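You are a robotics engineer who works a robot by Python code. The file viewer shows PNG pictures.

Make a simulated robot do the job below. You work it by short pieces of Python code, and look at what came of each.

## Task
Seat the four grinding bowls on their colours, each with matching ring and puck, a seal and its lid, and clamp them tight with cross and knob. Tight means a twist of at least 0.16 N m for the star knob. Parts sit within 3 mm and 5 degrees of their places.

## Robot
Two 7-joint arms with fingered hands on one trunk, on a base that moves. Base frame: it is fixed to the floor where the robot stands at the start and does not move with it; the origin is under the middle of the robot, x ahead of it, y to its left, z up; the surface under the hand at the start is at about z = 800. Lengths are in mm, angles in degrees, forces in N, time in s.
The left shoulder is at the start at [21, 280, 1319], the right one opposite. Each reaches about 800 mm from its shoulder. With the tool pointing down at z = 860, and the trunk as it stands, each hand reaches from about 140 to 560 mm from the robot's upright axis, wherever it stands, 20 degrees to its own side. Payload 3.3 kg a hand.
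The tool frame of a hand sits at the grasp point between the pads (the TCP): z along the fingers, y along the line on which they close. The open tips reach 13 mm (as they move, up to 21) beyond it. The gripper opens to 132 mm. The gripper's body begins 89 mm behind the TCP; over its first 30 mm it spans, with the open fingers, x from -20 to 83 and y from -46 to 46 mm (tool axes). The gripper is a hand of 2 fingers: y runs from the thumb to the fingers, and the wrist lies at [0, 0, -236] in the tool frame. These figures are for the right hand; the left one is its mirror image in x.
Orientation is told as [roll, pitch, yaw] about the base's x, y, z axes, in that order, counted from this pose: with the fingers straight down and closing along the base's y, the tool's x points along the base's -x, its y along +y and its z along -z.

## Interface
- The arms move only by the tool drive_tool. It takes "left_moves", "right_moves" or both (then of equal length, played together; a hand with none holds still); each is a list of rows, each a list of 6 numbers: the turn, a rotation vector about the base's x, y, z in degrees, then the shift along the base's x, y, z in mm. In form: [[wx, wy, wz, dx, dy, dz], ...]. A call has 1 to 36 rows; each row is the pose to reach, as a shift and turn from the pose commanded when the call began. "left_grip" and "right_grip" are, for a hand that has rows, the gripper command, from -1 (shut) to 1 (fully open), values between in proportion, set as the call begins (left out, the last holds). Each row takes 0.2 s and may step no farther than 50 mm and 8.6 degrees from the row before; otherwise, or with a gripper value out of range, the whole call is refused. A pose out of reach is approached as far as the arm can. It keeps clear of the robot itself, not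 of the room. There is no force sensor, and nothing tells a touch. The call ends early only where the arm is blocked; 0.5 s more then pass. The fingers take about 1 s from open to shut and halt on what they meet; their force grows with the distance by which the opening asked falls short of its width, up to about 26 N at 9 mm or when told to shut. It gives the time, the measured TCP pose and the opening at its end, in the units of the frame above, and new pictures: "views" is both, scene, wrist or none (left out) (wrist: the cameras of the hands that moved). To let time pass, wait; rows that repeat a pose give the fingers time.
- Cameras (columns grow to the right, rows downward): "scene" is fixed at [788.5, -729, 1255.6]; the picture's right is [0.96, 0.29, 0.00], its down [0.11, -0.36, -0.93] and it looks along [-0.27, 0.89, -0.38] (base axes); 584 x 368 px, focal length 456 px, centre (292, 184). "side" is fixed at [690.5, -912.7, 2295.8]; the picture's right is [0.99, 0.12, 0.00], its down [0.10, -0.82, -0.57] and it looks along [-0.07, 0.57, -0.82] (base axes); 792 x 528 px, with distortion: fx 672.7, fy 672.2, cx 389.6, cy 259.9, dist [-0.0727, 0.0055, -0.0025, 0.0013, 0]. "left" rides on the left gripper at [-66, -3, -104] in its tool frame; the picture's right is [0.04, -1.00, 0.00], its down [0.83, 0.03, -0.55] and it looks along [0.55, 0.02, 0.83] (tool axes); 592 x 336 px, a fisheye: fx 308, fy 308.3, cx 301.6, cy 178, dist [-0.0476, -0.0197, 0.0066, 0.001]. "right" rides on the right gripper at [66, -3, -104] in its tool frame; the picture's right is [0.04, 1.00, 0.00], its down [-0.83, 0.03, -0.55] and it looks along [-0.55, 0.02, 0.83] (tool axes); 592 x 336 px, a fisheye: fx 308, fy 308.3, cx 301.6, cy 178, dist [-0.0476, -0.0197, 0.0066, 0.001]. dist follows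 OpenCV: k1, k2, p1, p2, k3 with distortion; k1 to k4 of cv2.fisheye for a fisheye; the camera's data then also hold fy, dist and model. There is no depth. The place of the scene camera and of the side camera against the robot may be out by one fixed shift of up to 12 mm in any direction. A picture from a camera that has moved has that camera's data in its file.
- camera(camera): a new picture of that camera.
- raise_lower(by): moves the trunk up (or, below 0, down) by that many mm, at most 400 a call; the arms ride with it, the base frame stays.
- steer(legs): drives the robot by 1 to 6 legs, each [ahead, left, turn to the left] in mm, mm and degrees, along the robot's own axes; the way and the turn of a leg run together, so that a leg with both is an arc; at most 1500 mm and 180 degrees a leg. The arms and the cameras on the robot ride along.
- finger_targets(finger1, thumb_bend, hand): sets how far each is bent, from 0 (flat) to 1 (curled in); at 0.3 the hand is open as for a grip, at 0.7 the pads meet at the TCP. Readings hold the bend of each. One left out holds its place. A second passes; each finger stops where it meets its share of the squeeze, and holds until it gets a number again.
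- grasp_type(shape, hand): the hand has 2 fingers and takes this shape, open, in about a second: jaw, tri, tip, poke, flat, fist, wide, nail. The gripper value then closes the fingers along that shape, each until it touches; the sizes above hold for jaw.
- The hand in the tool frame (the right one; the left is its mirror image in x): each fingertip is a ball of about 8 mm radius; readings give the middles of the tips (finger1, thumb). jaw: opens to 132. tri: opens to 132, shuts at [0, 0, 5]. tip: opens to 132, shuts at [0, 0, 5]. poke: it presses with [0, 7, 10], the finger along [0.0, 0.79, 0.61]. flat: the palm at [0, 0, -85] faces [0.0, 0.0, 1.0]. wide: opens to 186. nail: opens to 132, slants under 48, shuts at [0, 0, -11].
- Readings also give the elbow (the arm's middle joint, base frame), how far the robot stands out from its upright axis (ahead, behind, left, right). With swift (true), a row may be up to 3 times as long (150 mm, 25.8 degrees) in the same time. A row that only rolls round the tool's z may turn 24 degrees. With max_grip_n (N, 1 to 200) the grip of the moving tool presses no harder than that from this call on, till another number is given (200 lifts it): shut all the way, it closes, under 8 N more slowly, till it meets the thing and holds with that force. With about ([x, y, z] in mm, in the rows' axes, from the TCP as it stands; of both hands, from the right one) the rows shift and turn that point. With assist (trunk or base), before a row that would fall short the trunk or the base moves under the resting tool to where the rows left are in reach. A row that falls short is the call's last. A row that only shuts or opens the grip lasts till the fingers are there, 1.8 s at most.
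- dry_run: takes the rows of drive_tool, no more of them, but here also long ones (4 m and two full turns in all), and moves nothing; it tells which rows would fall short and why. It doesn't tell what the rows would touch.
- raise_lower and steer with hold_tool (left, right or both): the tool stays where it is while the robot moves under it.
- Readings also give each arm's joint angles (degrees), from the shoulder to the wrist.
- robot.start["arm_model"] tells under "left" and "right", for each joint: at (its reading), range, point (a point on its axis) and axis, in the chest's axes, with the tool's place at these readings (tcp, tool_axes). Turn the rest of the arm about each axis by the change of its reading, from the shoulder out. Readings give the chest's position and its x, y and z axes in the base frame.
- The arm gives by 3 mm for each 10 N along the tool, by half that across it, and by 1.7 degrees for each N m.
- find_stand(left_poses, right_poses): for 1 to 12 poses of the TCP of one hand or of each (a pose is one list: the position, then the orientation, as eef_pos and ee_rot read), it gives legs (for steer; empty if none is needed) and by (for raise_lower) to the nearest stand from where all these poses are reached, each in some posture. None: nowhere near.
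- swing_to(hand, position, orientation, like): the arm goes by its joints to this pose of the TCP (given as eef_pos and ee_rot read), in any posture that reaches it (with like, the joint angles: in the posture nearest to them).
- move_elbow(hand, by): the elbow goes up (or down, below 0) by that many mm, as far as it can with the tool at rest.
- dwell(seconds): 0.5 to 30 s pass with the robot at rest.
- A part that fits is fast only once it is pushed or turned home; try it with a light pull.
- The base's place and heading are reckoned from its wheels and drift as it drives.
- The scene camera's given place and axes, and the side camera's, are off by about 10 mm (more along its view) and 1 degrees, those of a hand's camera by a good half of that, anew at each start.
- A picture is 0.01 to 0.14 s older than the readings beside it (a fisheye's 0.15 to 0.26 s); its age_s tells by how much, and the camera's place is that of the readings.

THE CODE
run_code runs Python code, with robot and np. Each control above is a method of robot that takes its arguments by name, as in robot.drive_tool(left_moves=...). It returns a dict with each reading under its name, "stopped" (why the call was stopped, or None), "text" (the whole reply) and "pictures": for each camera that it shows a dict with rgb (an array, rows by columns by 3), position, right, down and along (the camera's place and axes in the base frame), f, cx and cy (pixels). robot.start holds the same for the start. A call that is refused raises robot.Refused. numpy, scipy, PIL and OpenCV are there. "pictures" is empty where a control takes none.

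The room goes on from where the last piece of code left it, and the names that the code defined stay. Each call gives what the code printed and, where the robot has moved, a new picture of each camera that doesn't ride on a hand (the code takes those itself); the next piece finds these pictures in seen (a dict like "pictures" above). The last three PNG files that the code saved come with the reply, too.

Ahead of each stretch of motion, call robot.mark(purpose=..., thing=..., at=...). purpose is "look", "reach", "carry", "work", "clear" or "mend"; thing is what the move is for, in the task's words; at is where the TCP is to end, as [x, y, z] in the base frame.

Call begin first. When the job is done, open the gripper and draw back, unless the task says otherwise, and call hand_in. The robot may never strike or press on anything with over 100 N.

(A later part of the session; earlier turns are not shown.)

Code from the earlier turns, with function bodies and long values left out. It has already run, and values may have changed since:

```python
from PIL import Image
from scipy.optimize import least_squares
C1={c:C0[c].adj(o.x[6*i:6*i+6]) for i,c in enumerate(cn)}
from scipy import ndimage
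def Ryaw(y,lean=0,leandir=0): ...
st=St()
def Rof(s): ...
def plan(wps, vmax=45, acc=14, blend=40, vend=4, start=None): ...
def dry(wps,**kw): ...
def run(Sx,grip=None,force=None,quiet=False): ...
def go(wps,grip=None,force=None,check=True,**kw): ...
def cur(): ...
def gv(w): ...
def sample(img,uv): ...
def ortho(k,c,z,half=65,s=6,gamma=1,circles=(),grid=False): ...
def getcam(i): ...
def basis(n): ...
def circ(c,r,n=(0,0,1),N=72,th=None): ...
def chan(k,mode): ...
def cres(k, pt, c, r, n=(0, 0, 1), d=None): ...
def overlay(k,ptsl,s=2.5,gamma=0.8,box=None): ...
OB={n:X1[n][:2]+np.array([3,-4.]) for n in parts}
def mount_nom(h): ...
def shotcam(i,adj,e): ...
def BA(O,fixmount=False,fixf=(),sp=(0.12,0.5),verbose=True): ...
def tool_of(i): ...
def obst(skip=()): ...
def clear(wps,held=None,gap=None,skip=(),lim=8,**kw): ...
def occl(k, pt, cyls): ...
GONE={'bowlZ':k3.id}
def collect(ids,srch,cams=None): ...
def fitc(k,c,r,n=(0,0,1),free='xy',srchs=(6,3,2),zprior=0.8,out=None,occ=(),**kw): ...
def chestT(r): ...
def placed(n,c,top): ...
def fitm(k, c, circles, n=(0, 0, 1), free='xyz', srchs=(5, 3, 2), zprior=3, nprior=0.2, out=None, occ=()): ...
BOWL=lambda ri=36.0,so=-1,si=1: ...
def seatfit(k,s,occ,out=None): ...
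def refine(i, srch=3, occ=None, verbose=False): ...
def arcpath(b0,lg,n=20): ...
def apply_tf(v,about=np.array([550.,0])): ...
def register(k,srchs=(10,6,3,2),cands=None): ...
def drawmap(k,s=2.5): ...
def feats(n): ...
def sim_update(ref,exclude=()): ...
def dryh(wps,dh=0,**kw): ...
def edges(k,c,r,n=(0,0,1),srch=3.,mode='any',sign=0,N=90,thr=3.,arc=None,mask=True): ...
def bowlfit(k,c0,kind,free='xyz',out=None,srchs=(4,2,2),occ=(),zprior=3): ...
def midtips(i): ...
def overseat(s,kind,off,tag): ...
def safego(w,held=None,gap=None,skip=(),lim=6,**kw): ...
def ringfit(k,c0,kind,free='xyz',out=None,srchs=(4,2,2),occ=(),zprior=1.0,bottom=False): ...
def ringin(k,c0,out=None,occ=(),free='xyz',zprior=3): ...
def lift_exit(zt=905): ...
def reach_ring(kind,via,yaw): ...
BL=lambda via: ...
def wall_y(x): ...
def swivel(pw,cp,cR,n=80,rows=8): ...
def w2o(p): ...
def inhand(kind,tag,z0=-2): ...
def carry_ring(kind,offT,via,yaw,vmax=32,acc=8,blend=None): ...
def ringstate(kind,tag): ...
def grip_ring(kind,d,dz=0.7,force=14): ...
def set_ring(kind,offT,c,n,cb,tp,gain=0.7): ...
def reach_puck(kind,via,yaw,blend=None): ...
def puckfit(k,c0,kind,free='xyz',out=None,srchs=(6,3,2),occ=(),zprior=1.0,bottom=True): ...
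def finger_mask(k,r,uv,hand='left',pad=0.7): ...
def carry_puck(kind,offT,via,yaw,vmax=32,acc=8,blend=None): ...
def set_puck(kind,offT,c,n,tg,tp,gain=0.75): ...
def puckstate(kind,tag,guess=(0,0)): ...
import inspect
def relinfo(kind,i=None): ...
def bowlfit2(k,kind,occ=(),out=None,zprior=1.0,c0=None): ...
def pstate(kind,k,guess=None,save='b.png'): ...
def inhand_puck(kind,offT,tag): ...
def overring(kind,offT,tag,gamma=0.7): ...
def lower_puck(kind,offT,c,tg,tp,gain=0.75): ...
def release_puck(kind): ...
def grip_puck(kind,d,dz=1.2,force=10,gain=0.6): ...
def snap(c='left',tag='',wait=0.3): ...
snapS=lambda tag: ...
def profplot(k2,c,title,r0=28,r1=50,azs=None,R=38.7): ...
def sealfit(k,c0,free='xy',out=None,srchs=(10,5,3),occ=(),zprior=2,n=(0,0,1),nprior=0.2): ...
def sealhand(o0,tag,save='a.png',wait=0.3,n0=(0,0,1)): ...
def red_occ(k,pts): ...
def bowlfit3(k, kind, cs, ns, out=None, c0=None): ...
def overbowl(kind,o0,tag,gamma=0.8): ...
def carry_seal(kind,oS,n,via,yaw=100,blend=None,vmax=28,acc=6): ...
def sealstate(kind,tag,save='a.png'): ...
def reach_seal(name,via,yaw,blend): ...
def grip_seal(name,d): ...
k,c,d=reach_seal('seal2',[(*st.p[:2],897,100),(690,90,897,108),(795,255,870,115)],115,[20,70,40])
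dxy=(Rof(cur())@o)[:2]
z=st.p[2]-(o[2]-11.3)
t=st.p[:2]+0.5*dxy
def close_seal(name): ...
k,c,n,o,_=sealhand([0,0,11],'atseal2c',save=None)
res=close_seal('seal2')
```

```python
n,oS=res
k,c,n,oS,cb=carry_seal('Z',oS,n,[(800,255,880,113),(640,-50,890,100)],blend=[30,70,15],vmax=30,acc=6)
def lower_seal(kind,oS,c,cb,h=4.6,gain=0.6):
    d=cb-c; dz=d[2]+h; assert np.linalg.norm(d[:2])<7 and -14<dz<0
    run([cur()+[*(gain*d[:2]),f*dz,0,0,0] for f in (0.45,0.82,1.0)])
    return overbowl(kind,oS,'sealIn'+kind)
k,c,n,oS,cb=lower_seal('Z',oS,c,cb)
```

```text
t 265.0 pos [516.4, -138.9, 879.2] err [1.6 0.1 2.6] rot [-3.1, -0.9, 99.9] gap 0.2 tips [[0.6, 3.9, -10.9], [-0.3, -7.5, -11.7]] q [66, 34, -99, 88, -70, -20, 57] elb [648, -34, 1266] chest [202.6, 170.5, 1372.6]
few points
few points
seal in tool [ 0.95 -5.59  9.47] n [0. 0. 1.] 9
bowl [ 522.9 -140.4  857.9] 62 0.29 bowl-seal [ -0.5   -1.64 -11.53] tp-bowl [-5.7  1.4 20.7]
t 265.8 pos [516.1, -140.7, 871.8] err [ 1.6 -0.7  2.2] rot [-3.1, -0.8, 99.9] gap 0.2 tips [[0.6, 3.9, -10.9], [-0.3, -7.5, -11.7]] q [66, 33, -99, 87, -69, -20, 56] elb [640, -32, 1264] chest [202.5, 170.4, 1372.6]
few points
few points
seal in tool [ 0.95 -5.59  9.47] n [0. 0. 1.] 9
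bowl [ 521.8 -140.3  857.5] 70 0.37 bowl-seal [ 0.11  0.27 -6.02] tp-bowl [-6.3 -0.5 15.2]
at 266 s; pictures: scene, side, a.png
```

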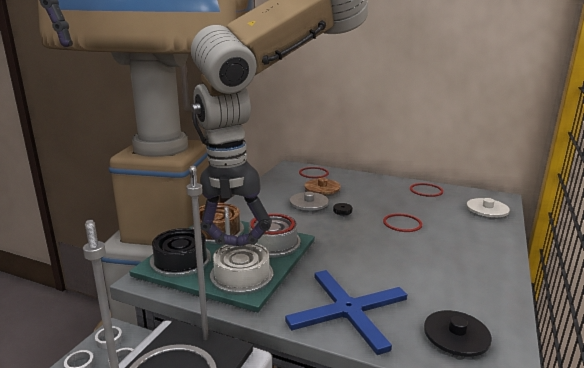

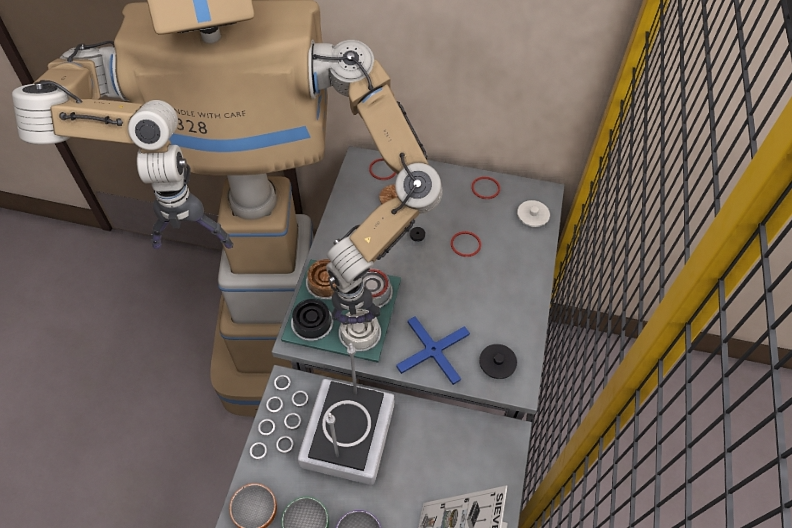

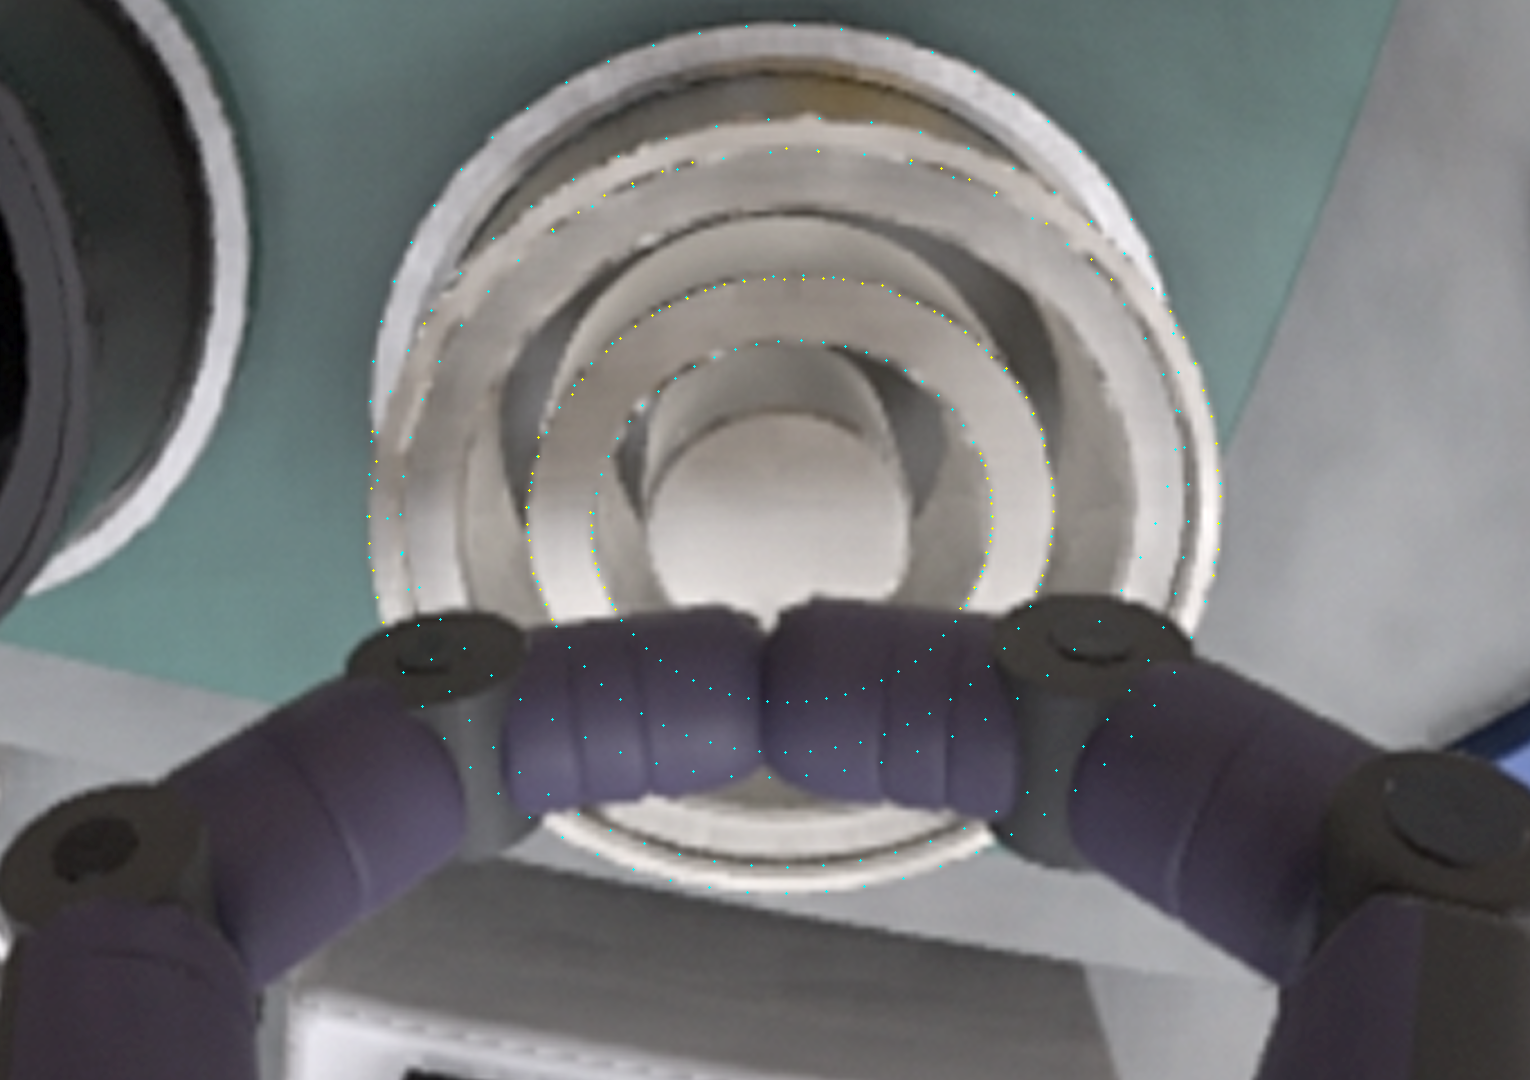

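```python
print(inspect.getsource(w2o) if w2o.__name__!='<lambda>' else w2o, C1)
for cam in ('side','scene'):
    k=snap(cam,tag='find seal2',wait=0)
    f=k.rgb.astype(float); m=(f[...,0]-f[...,1]>35)&(f[...,0]-f[...,2]>35)&(f[...,1]-f[...,2]<14)
    lab,nl=ndimage.label(ndimage.binary_closing(m,iterations=1),np.ones((3,3)))
    for j in range(1,nl+1):
        v,u=np.nonzero(lab==j)
        if len(u)<60: continue
        d=k.ray(np.c_[u,v]+0.0); P=k.t+((803-k.t[2])/d[:,2])[:,None]*d
        o=least_squares(lambda x: np.linalg.norm(P[:,:2]-x,axis=1)-39,P[:,:2].mean(0))
        print(cam,len(u),o.x.round(1),np.round(w2o(np.r_[o.x,803]),1),np.sqrt(np.mean(o.fun**2)).round(1))
```

```text
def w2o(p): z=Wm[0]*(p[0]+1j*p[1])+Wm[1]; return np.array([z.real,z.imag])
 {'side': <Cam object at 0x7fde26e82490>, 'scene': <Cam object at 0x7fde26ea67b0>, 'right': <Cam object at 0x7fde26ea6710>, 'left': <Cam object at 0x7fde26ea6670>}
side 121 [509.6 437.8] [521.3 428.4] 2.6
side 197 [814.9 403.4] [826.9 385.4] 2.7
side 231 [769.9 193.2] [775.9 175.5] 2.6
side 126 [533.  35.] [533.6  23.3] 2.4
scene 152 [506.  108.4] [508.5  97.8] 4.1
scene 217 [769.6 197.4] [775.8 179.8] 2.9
at 266 s; pictures: none, as the robot has not moved
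```

```python
OB['seal2']=np.array([777.,171.]); GONE.pop('seal2',None)
def reach_seal(name,via,yaw,blend,late=0,purpose='reach'):
    p=OB[name]; robot.mark(purpose=purpose,thing='seal',at=[*p,814])
    w=via+[(*p,830,yaw)]
    assert clear(w,gap=92,skip=[m for m in OB if m.endswith('_p') and np.linalg.norm(OB[m]-st.p[:2])<12]+[name],blend=blend,lim=5)
    t=dry(w,blend=blend); assert 'every row' in t,t
    S_=plan(w,blend=blend)
    if late: run(S_[:late],quiet=True); run(S_[late:],grip=gv(90),force=200)
    else: run(S_)
    k=snap(tag='hover'+name); tp,tR=tool_of(k.id); out=[]
    c,n,e=sealfit(k,[*p,804.5],free='xyz',zprior=10,out=out,srchs=(14,6,3)); d=c-tp; print(c.round(2),e,'seal in tool',(tR.T@d).round(2))
    Image.fromarray(overlay(k,out,s=2.5)).save('a.png'); return k,c,d
def down_seal(name,d,want=(0.0,2.0)):
    R=Ryaw(st.yaw); dd=d[:2]-(R@np.r_[want,0])[:2]
    t=st.p[:2]+0.7*dd; z=st.p[2]+d[2]+11.0; y=st.yaw; assert 809<z<817, z
    go([(*t,z+7,y),(*t,z,y)],vmax=8,acc=4,vend=2)
    for it in range(2):
        k,c,n,o,_=sealhand([0,2,11],'at'+name,save='a.png')
        e=o-np.r_[want,10.6]
        if abs(e[0])<1.1 and abs(e[1])<1.5 and -0.9<e[2]<0.7: break
        if it==0: run([cur()+[*(R@(e*[0.7,0.7,0.85])),0,0,0]])
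    return o
k,c,d=reach_seal('seal2',[(*st.p[:2],897,100),(650,-30,897,104),(765,150,865,110)],110,[20,70,40],late=3,purpose='mend')
o=down_seal('seal2',d)
```

```text
t 269.5 pos [777.4, 170.7, 830.5] err [ 0.4 -0.3  0.5] rot [0.2, -0.1, 109.4] gap 88.3 tips [[-0.1, 52.2, 5.6], [-0.1, -53.8, 5.5]] q [33, 88, -114, 94, -10, -6, 15] elb [770, 206, 1339] chest [205.2, 172.6, 1373.8]
[776.15 173.25 803.57] 0.24 seal in tool [-1.83  0.86 27.06]
t 270.7 pos [776.3, 173.6, 814.7] err [-1.   1.1  0.8] rot [0.1, -0.2, 110.0] gap 88.3 tips [[-0.1, 52.2, 5.6], [-0.1, -53.8, 5.5]] q [32, 85, -114, 90, -7, -5, 17] elb [770, 199, 1322] chest [205.1, 172.6, 1373.8]
seal in tool [ 0.26  1.66 11.46] n [-0.    0.01  1.  ] 0.28
t 271.0 pos [776.3, 173.5, 814.8] err [-1.3  1.1  1.6] rot [0.1, -0.2, 110.0] gap 88.3 tips [[-0.1, 52.2, 5.6], [-0.1, -53.8, 5.5]] q [32, 85, -114, 90, -7, -5, 17] elb [770, 199, 1322] chest [205.1, 172.6, 1373.8]
seal in tool [ 0.33  1.52 10.63] n [-0.001  0.009  1.   ] 0.28
at 271 s; pictures: scene, side, a.png
```

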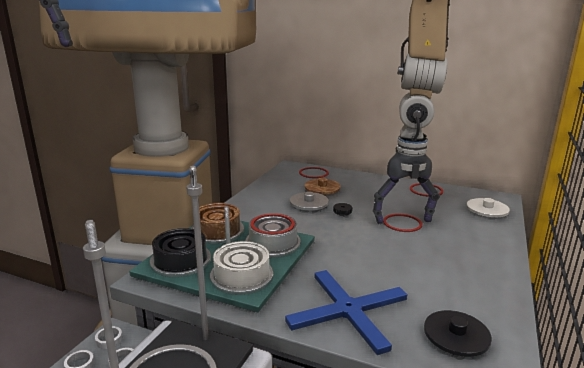

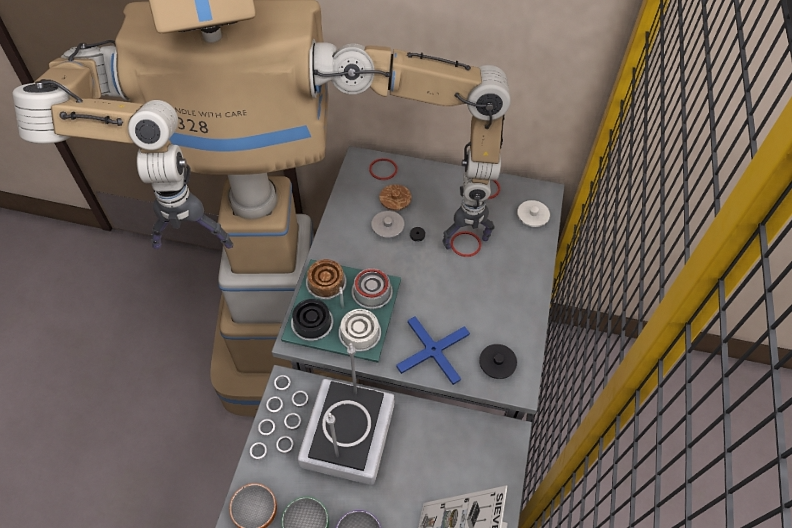

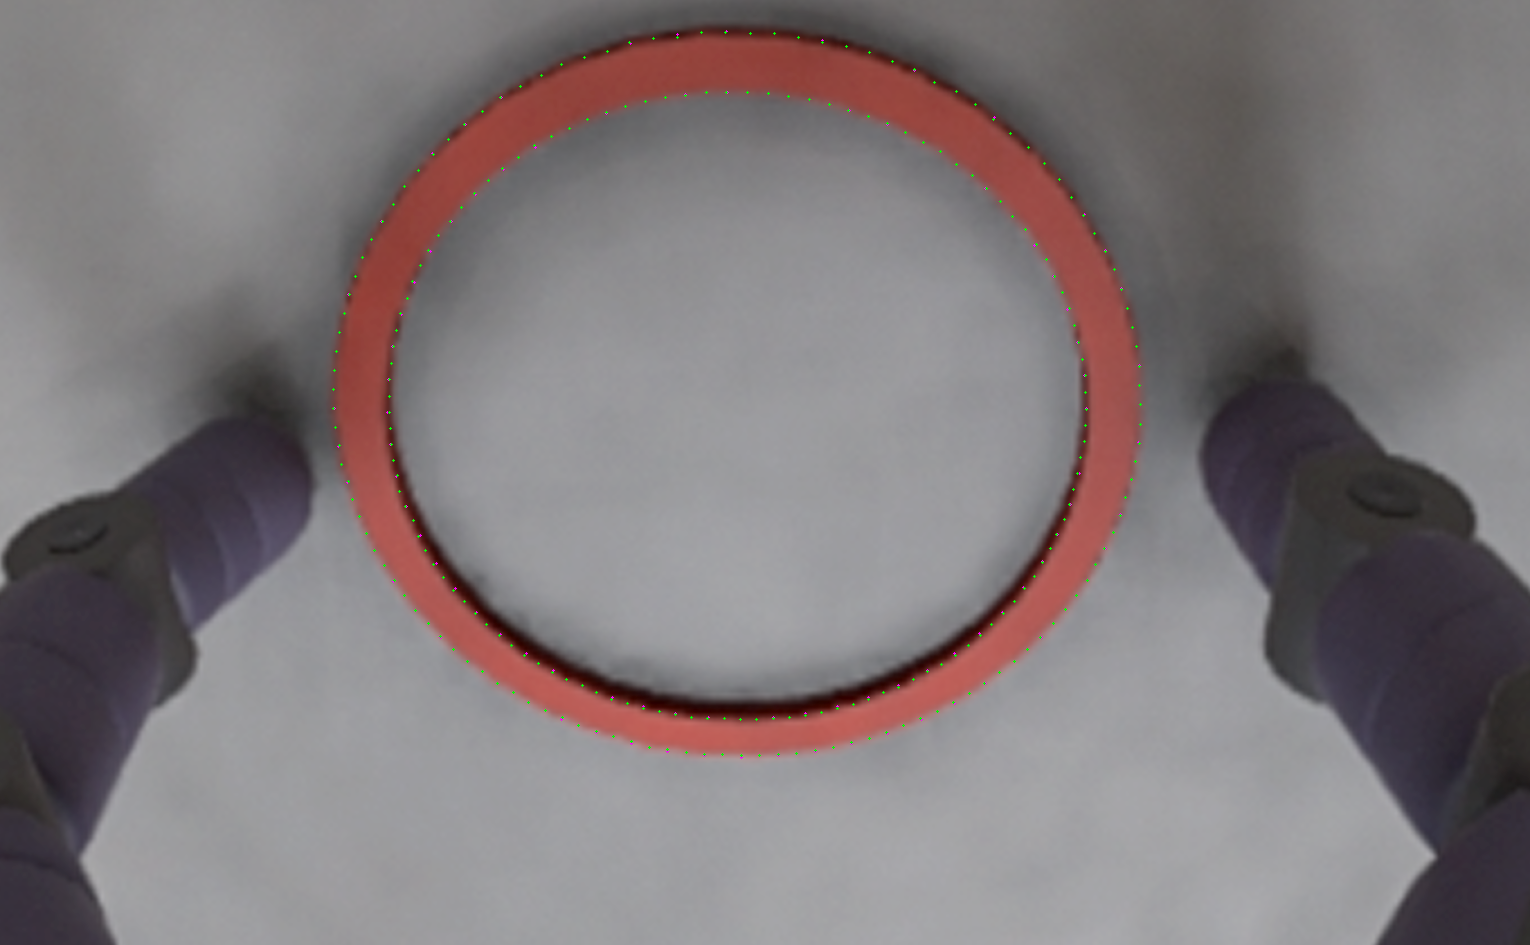

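```python
def close_seal(name,ask=57,force=5):
    run([cur()],grip=gv(ask),force=force)
    k,c,n,o,_=sealhand([0,0,10],'grip'+name,save='b.png',wait=0.5)
    if not 62<st.r['left_finger_gap']<81: print('not lifted'); return None
    robot.mark(purpose='carry',thing='seal',at=[*st.p[:2],826])
    run([cur()+[0,0,z_,0,0,0] for z_ in (2,5,9,13)])
    k,c,n,o,_=sealhand([0,-2,13],'lift'+name,save=None)
    k,c,n,o,_=sealhand(o,'lift2'+name,save='c.png',wait=1.0)
    if o[2]<16: GONE[name]=k.id; del OB[name]
    return n,o
res=close_seal('seal2')
```

```text
t 272.5 pos [776.3, 173.4, 814.8] err [-1.3  1.   1.6] rot [0.1, -0.2, 110.0] gap 57.6 tips [[-0.4, 34.6, -5.3], [0.1, -36.5, -4.5]] q [32, 85, -114, 90, -7, -5, 17] elb [770, 199, 1322] chest [205.1, 172.6, 1373.8]
seal in tool [ 0.1   1.17 10.58] n [0.    0.007 1.   ] 0.3
not lifted
at 273 s; pictures: scene, side, b.png
```

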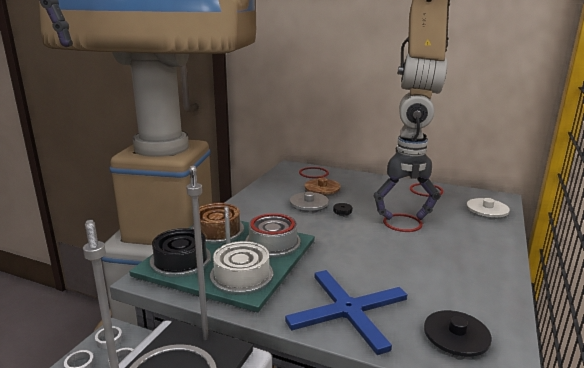

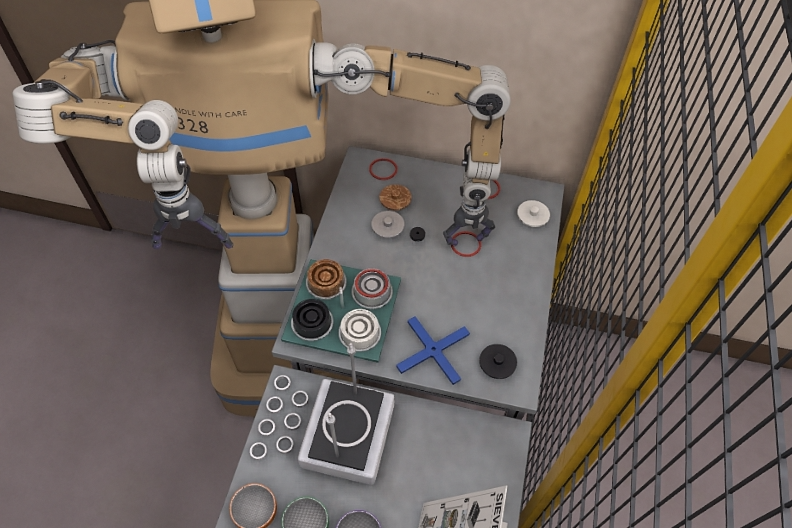

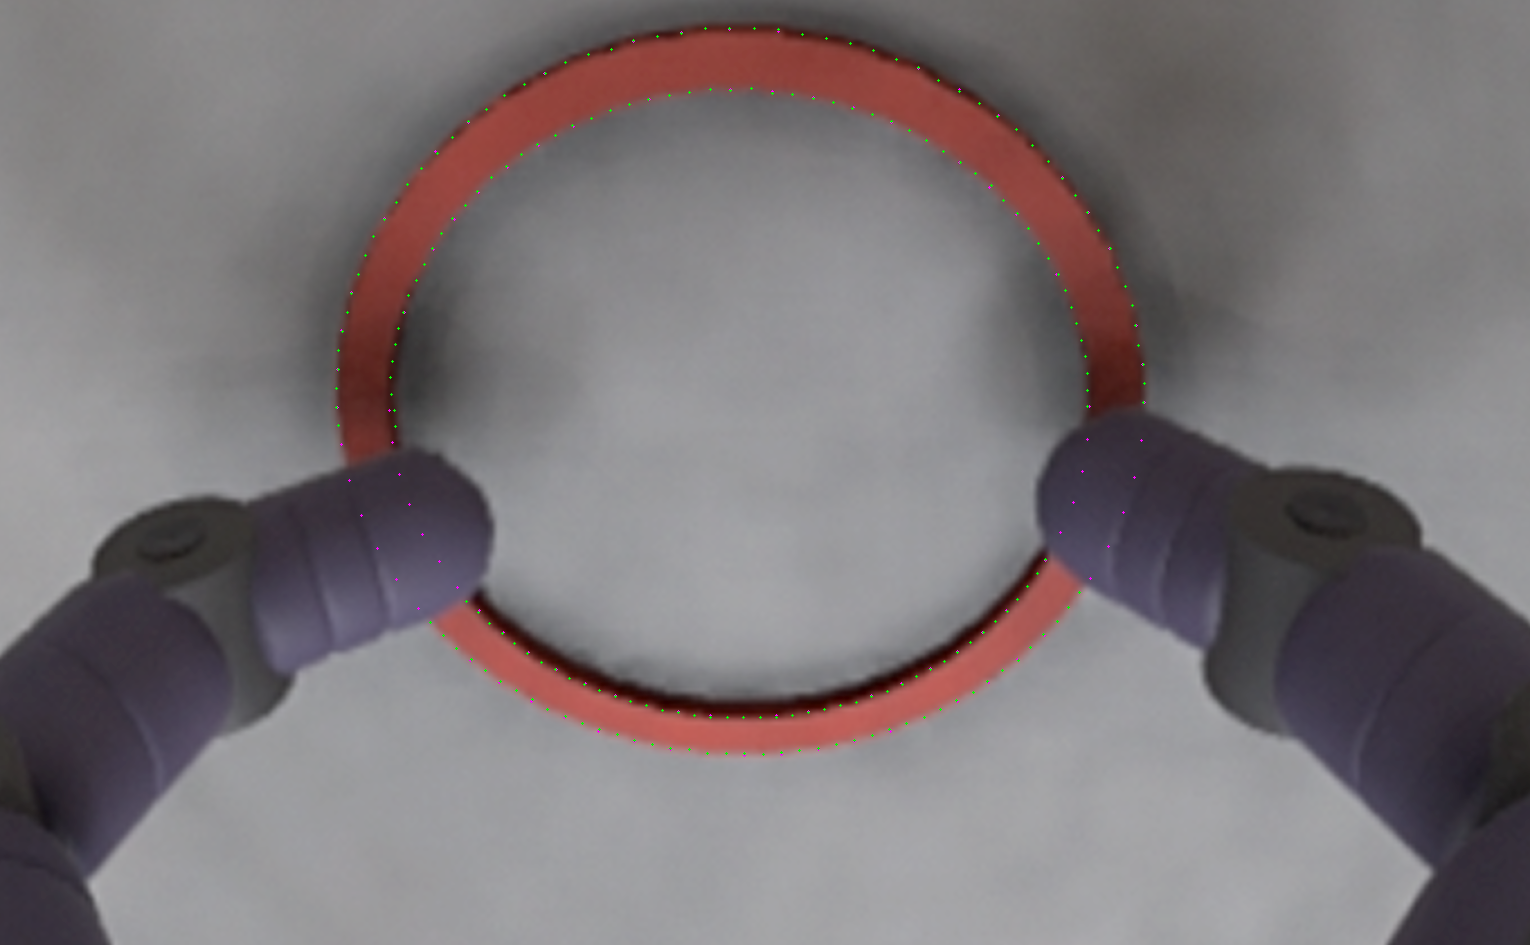

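```python
robot.mark(purpose='mend',thing='seal',at=[*st.p[:2],813])
R=Ryaw(st.yaw); t=st.p[:2]-(R@np.array([0,2.6,0]))[:2]; z=st.p[2]
run([cur()+[0,0,3,0,0,0],[*((t+st.p[:2])/2),z+4.5,st.yaw,0,0],[*t,z+4.5,st.yaw,0,0],[*t,z+2,st.yaw,0,0],[*t,z-0.6,st.yaw,0,0]],grip=gv(95),force=200)
k,c,n,o,_=sealhand([0,4,11],'atseal2d',save='a.png')
```

```text
t 273.8 pos [780.0, 172.8, 814.7] err [-0.  -0.5  2.1] rot [0.1, -0.2, 110.0] gap 90.8 tips [[0.5, 55.4, 4.7], [0.4, -55.7, 4.4]] q [32, 84, -114, 90, -7, -4, 17] elb [768, 199, 1322] chest [205.1, 172.6, 1373.7]
seal in tool [-0.42  4.21 12.84] n [0.001 0.009 1.   ] 0.25
at 274 s; pictures: scene, side, a.png
```

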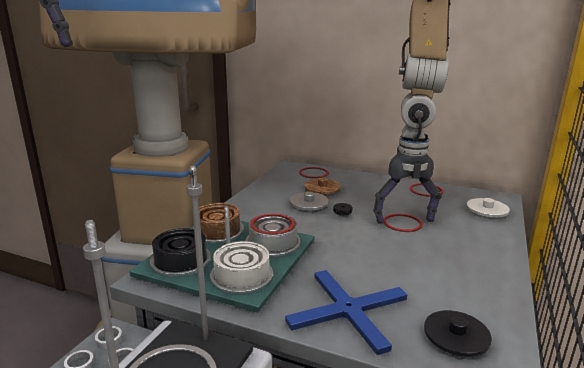

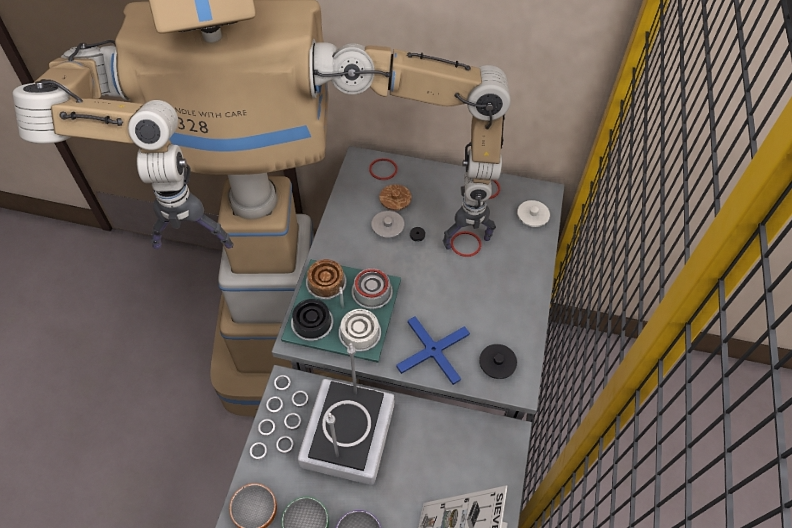

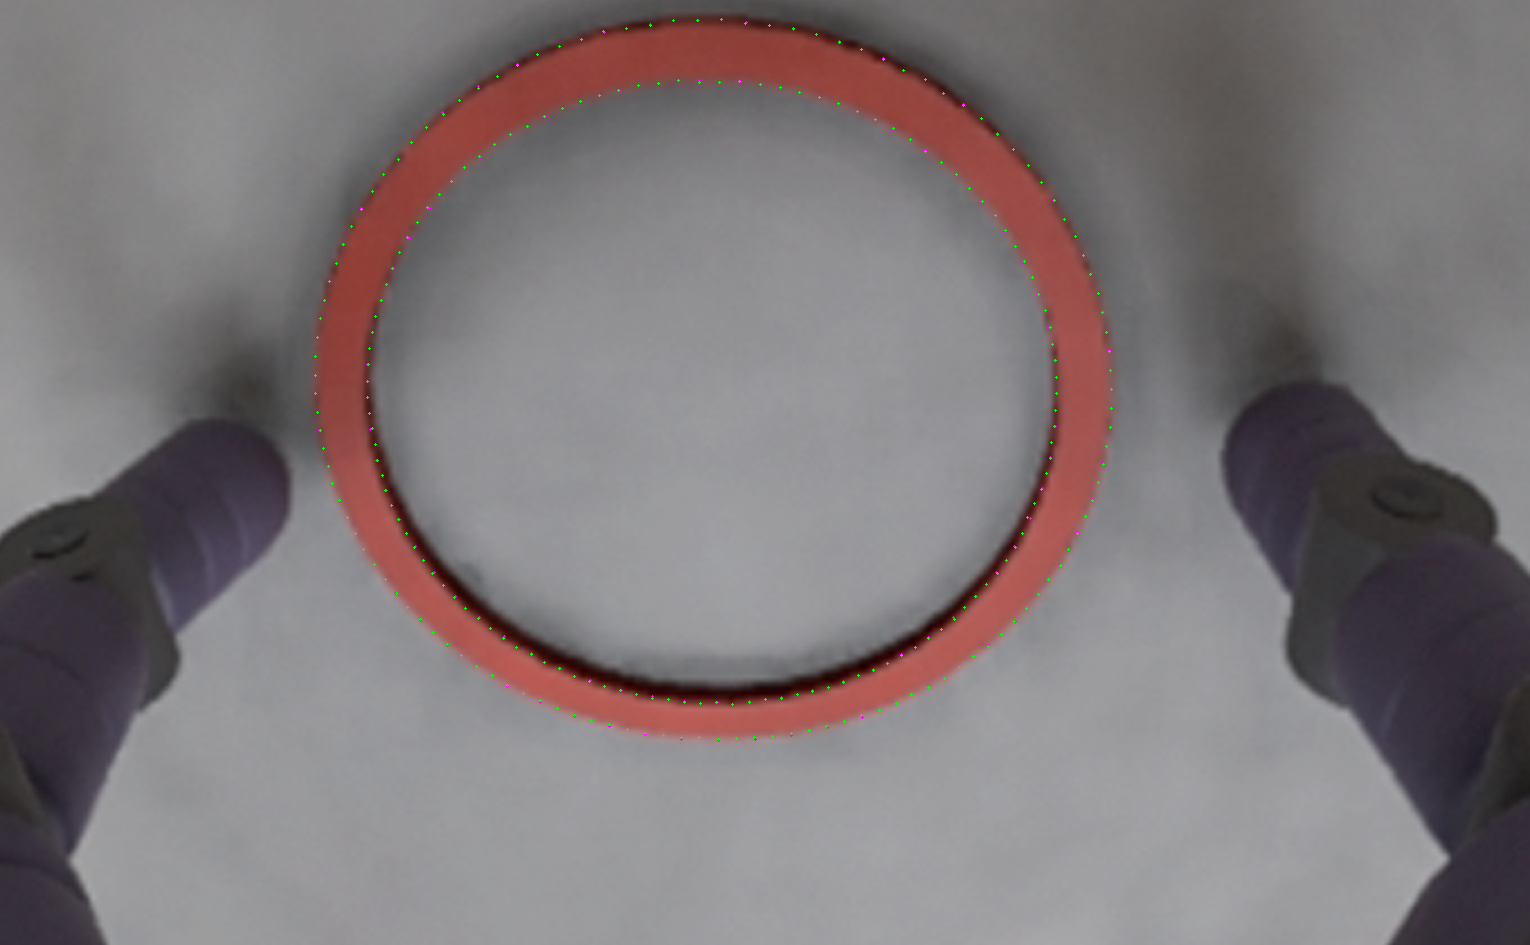

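```python
k,c,n,o,_=sealhand([0,4,11],'atseal2e',save=None)
if o[2]>10.5:
    run([cur()+[0,0,-(o[2]-10.2)*0.9,0,0,0]])
    k,c,n,o,_=sealhand([0,4,11],'atseal2f',save=None,wait=0.5)
def close_seal(name,force=6):
    run([cur()],grip=-1,force=force)
    k,c,n,o,_=sealhand([0,3,10],'grip'+name,save='b.png',wait=0.5)
    if not 64<st.r['left_finger_gap']<80: print('not lifted'); return None
    robot.mark(purpose='carry',thing='seal',at=[*st.p[:2],826])
    run([cur()+[0,0,z_,0,0,0] for z_ in (2,5,9,13)])
    k,c,n,o,_=sealhand([0,0,13],'lift'+name,save=None)
    k,c,n,o,_=sealhand(o,'lift2'+name,save='c.png',wait=1.0)
    if o[2]<16: GONE[name]=k.id; del OB[name]
    return n,o
if 9.5<o[2]<10.6: res=close_seal('seal2')
```

```text
seal in tool [-0.44  4.22 12.81] n [0.    0.008 1.   ] 0.25
t 274.2 pos [780.4, 173.5, 813.6] err [0.4 0.2 3.3] rot [0.2, -0.2, 110.0] gap 90.7 tips [[0.5, 55.4, 4.7], [0.4, -55.7, 4.4]] q [31, 84, -114, 89, -7, -4, 17] elb [771, 201, 1322] chest [204.9, 172.6, 1373.8]
seal in tool [-0.22  3.71 10.06] n [0.    0.012 1.   ] 0.26
t 274.9 pos [779.9, 173.5, 813.9] err [-0.1  0.2  3.6] rot [0.2, -0.2, 110.0] gap 85.6 tips [[-0.4, 50.9, 5.1], [-0.8, -49.8, 5.4]] q [31, 84, -114, 89, -7, -4, 17] elb [771, 201, 1322] chest [203.7, 172.0, 1373.0]
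seal in tool [0.6  3.75 8.57] n [0.002 0.009 1.   ] 0.28
not lifted
at 275 s; pictures: scene, side, b.png
```

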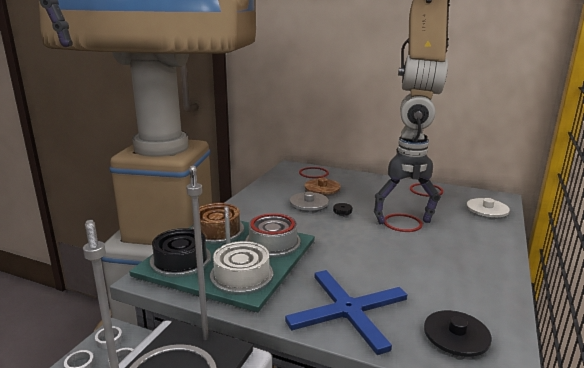

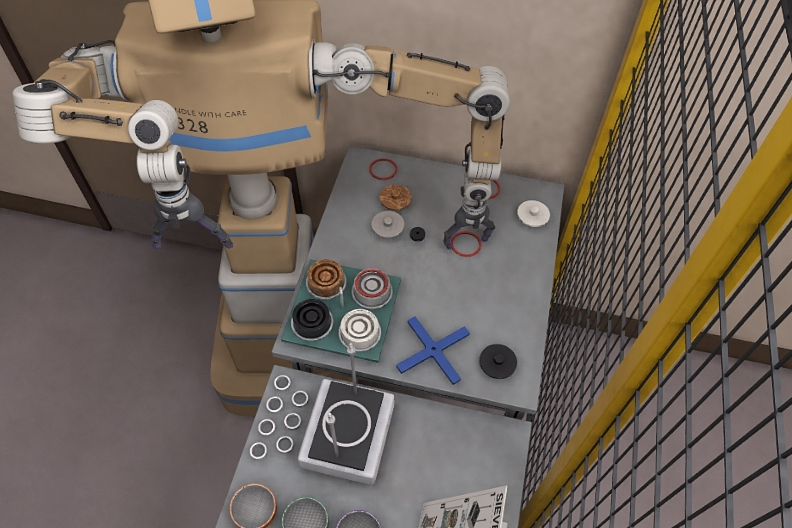

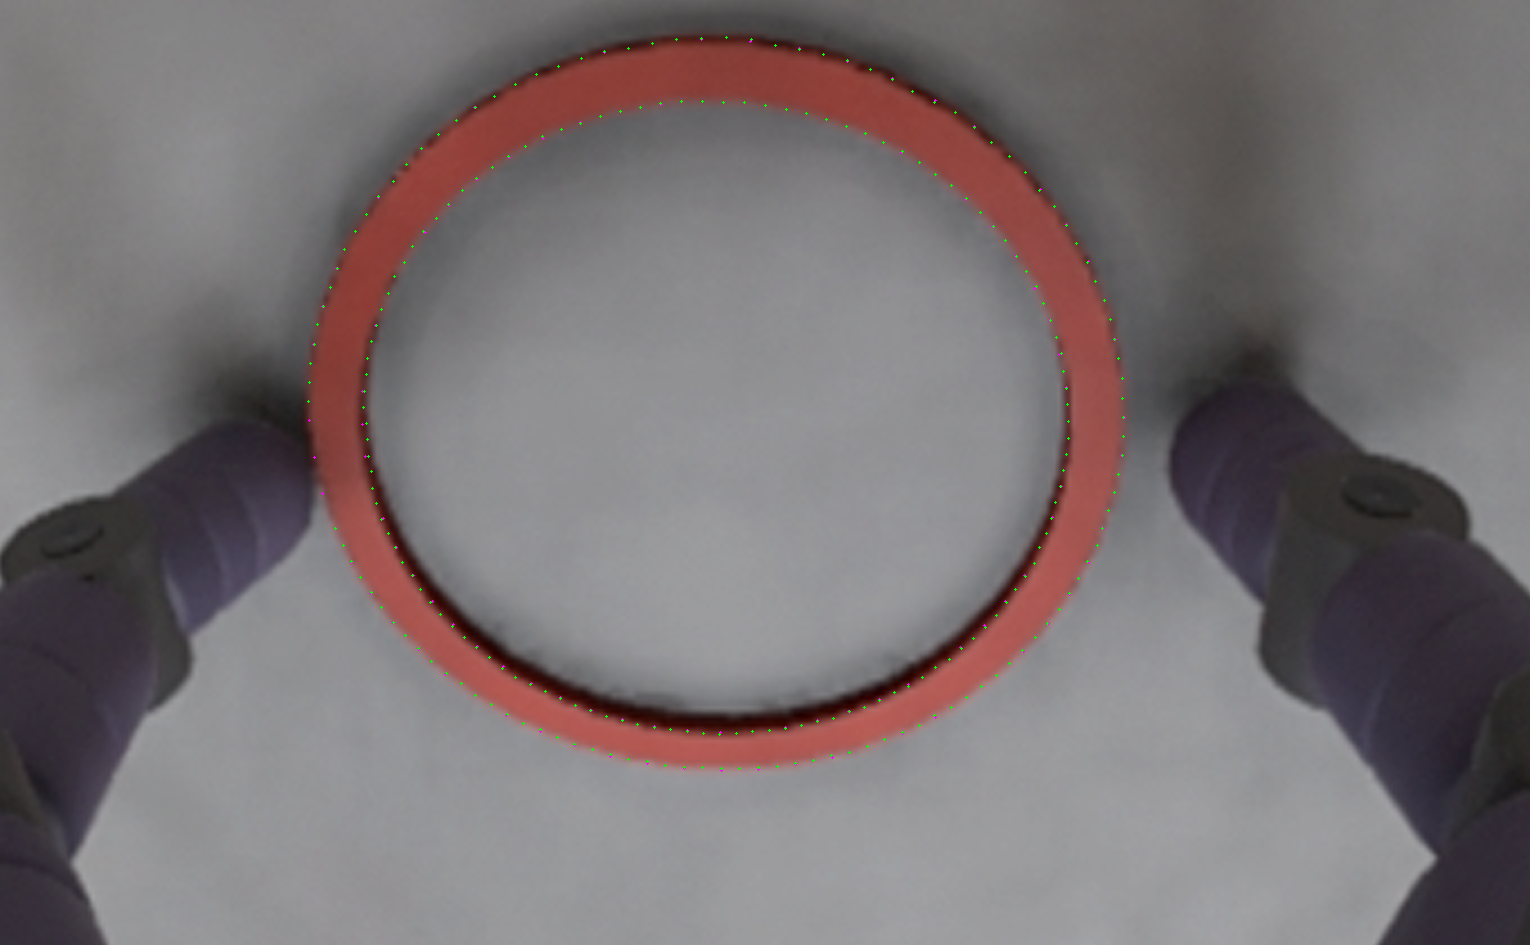

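```python
run([cur()+[0,0,1.5,0,0,0]],grip=gv(92),force=200)
k,c,n,o,_=sealhand([0,4,10],'atseal2g',save=None,wait=0.5)
if 9.2<o[2]<10.9: res=close_seal('seal2')
```

```text
t 275.6 pos [779.6, 172.2, 813.9] err [-0.4 -1.1  2.1] rot [0.2, -0.2, 110.0] gap 93.0 tips [[-0.3, 56.2, 4.4], [-0.7, -54.6, 5.5]] q [31, 84, -114, 90, -7, -4, 17] elb [770, 201, 1323] chest [204.2, 172.5, 1373.6]
seal in tool [0.53 3.7  8.9 ] n [-0.002  0.008  1.   ] 0.29
at 276 s; pictures: scene, side
```

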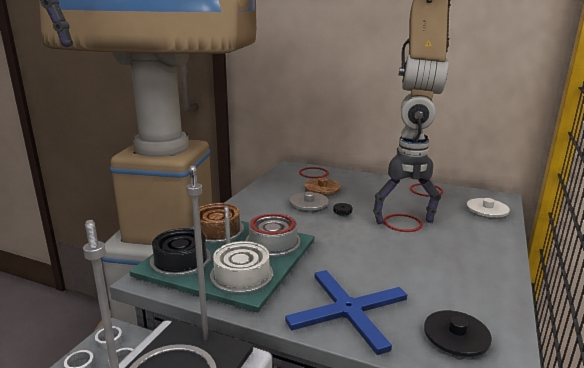

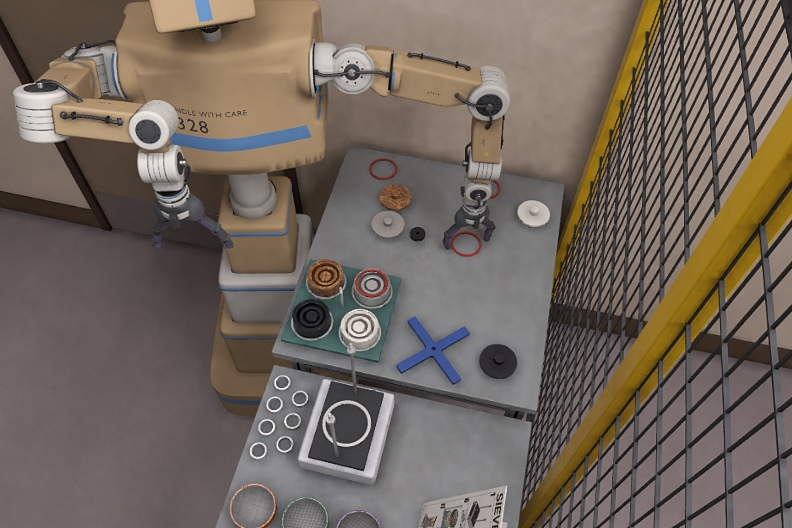

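```python
run([cur()+[0,0,0.5,0,0,0]],quiet=True)
res=close_seal('seal2')
```

```text
t 281.5 pos [781.1, 172.6, 814.3] err [ 1.1 -0.7  2. ] rot [-0.2, -0.2, 110.0] gap 53.7 tips [[1.0, -2.3, -14.3], [0.4, -59.0, 6.4]] q [32, 84, -114, 90, -7, -5, 17] elb [770, 201, 1323] chest [203.7, 172.5, 1373.7]
seal in tool [-0.3  -1.76  9.94] n [0.    0.007 1.   ] 0.22
not lifted
at 282 s; pictures: scene, side, b.png
```

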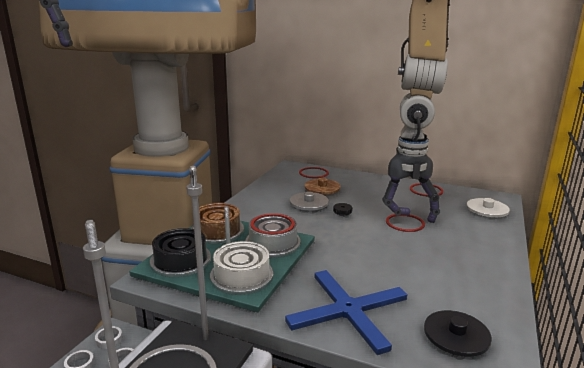

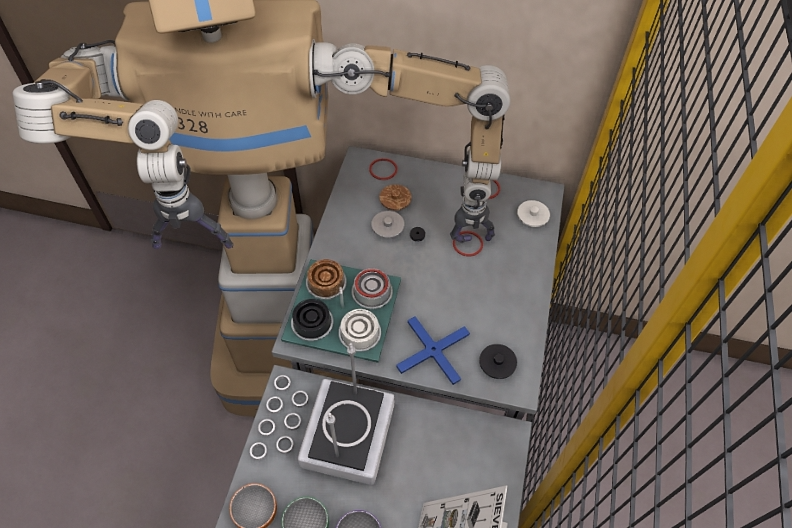

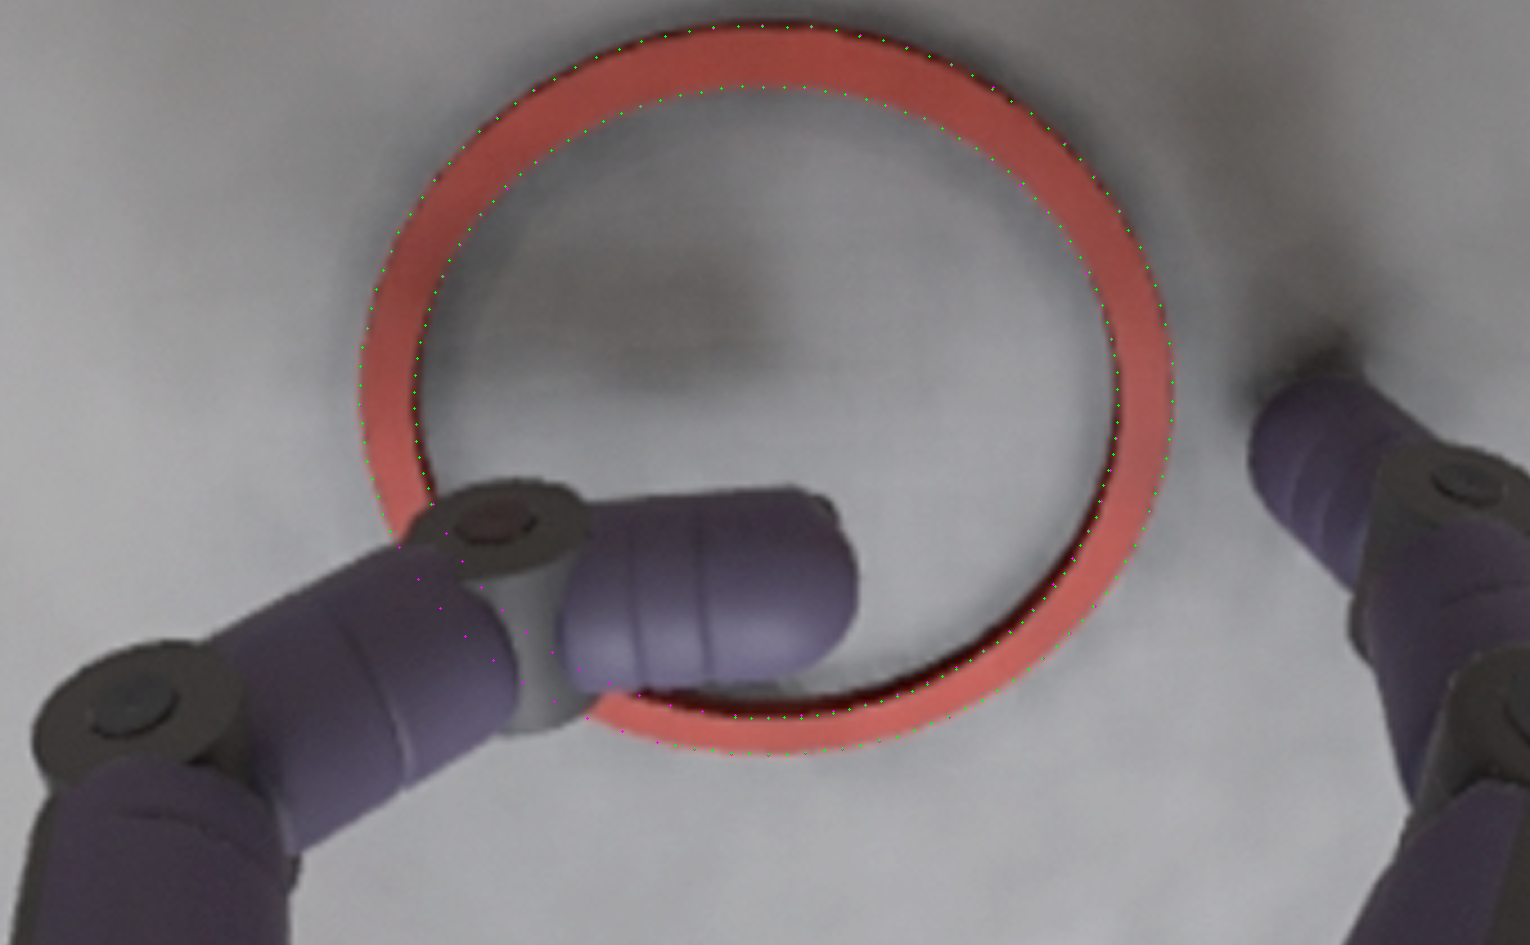

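```python
robot.mark(purpose='mend',thing='seal',at=[*st.p[:2],815])
R=Ryaw(st.yaw); t=st.p[:2]+(R@np.array([-0.3,-0.7,0]))[:2]; z=st.p[2]
run([cur()+[0,0,4,0,0,0],[*t,z+8,st.yaw,0,0]],quiet=True)
run([cur()],grip=gv(68),force=200)
k,c,n,o,_=sealhand([0,-1,18],'preseal2',save='a.png',wait=0.5)
```

```text
t 284.6 pos [779.9, 173.1, 822.4] err [-0.7 -0.7  2.1] rot [0.1, -0.3, 110.0] gap 68.2 tips [[-0.2, 42.6, 1.6], [0.2, -43.2, 1.8]] q [32, 86, -114, 91, -8, -5, 16] elb [771, 199, 1328] chest [204.0, 172.5, 1373.7]
seal in tool [ 0.74 -2.17 17.  ] n [-0.     0.007  1.   ] 0.26
at 285 s; pictures: scene, side, a.png
```

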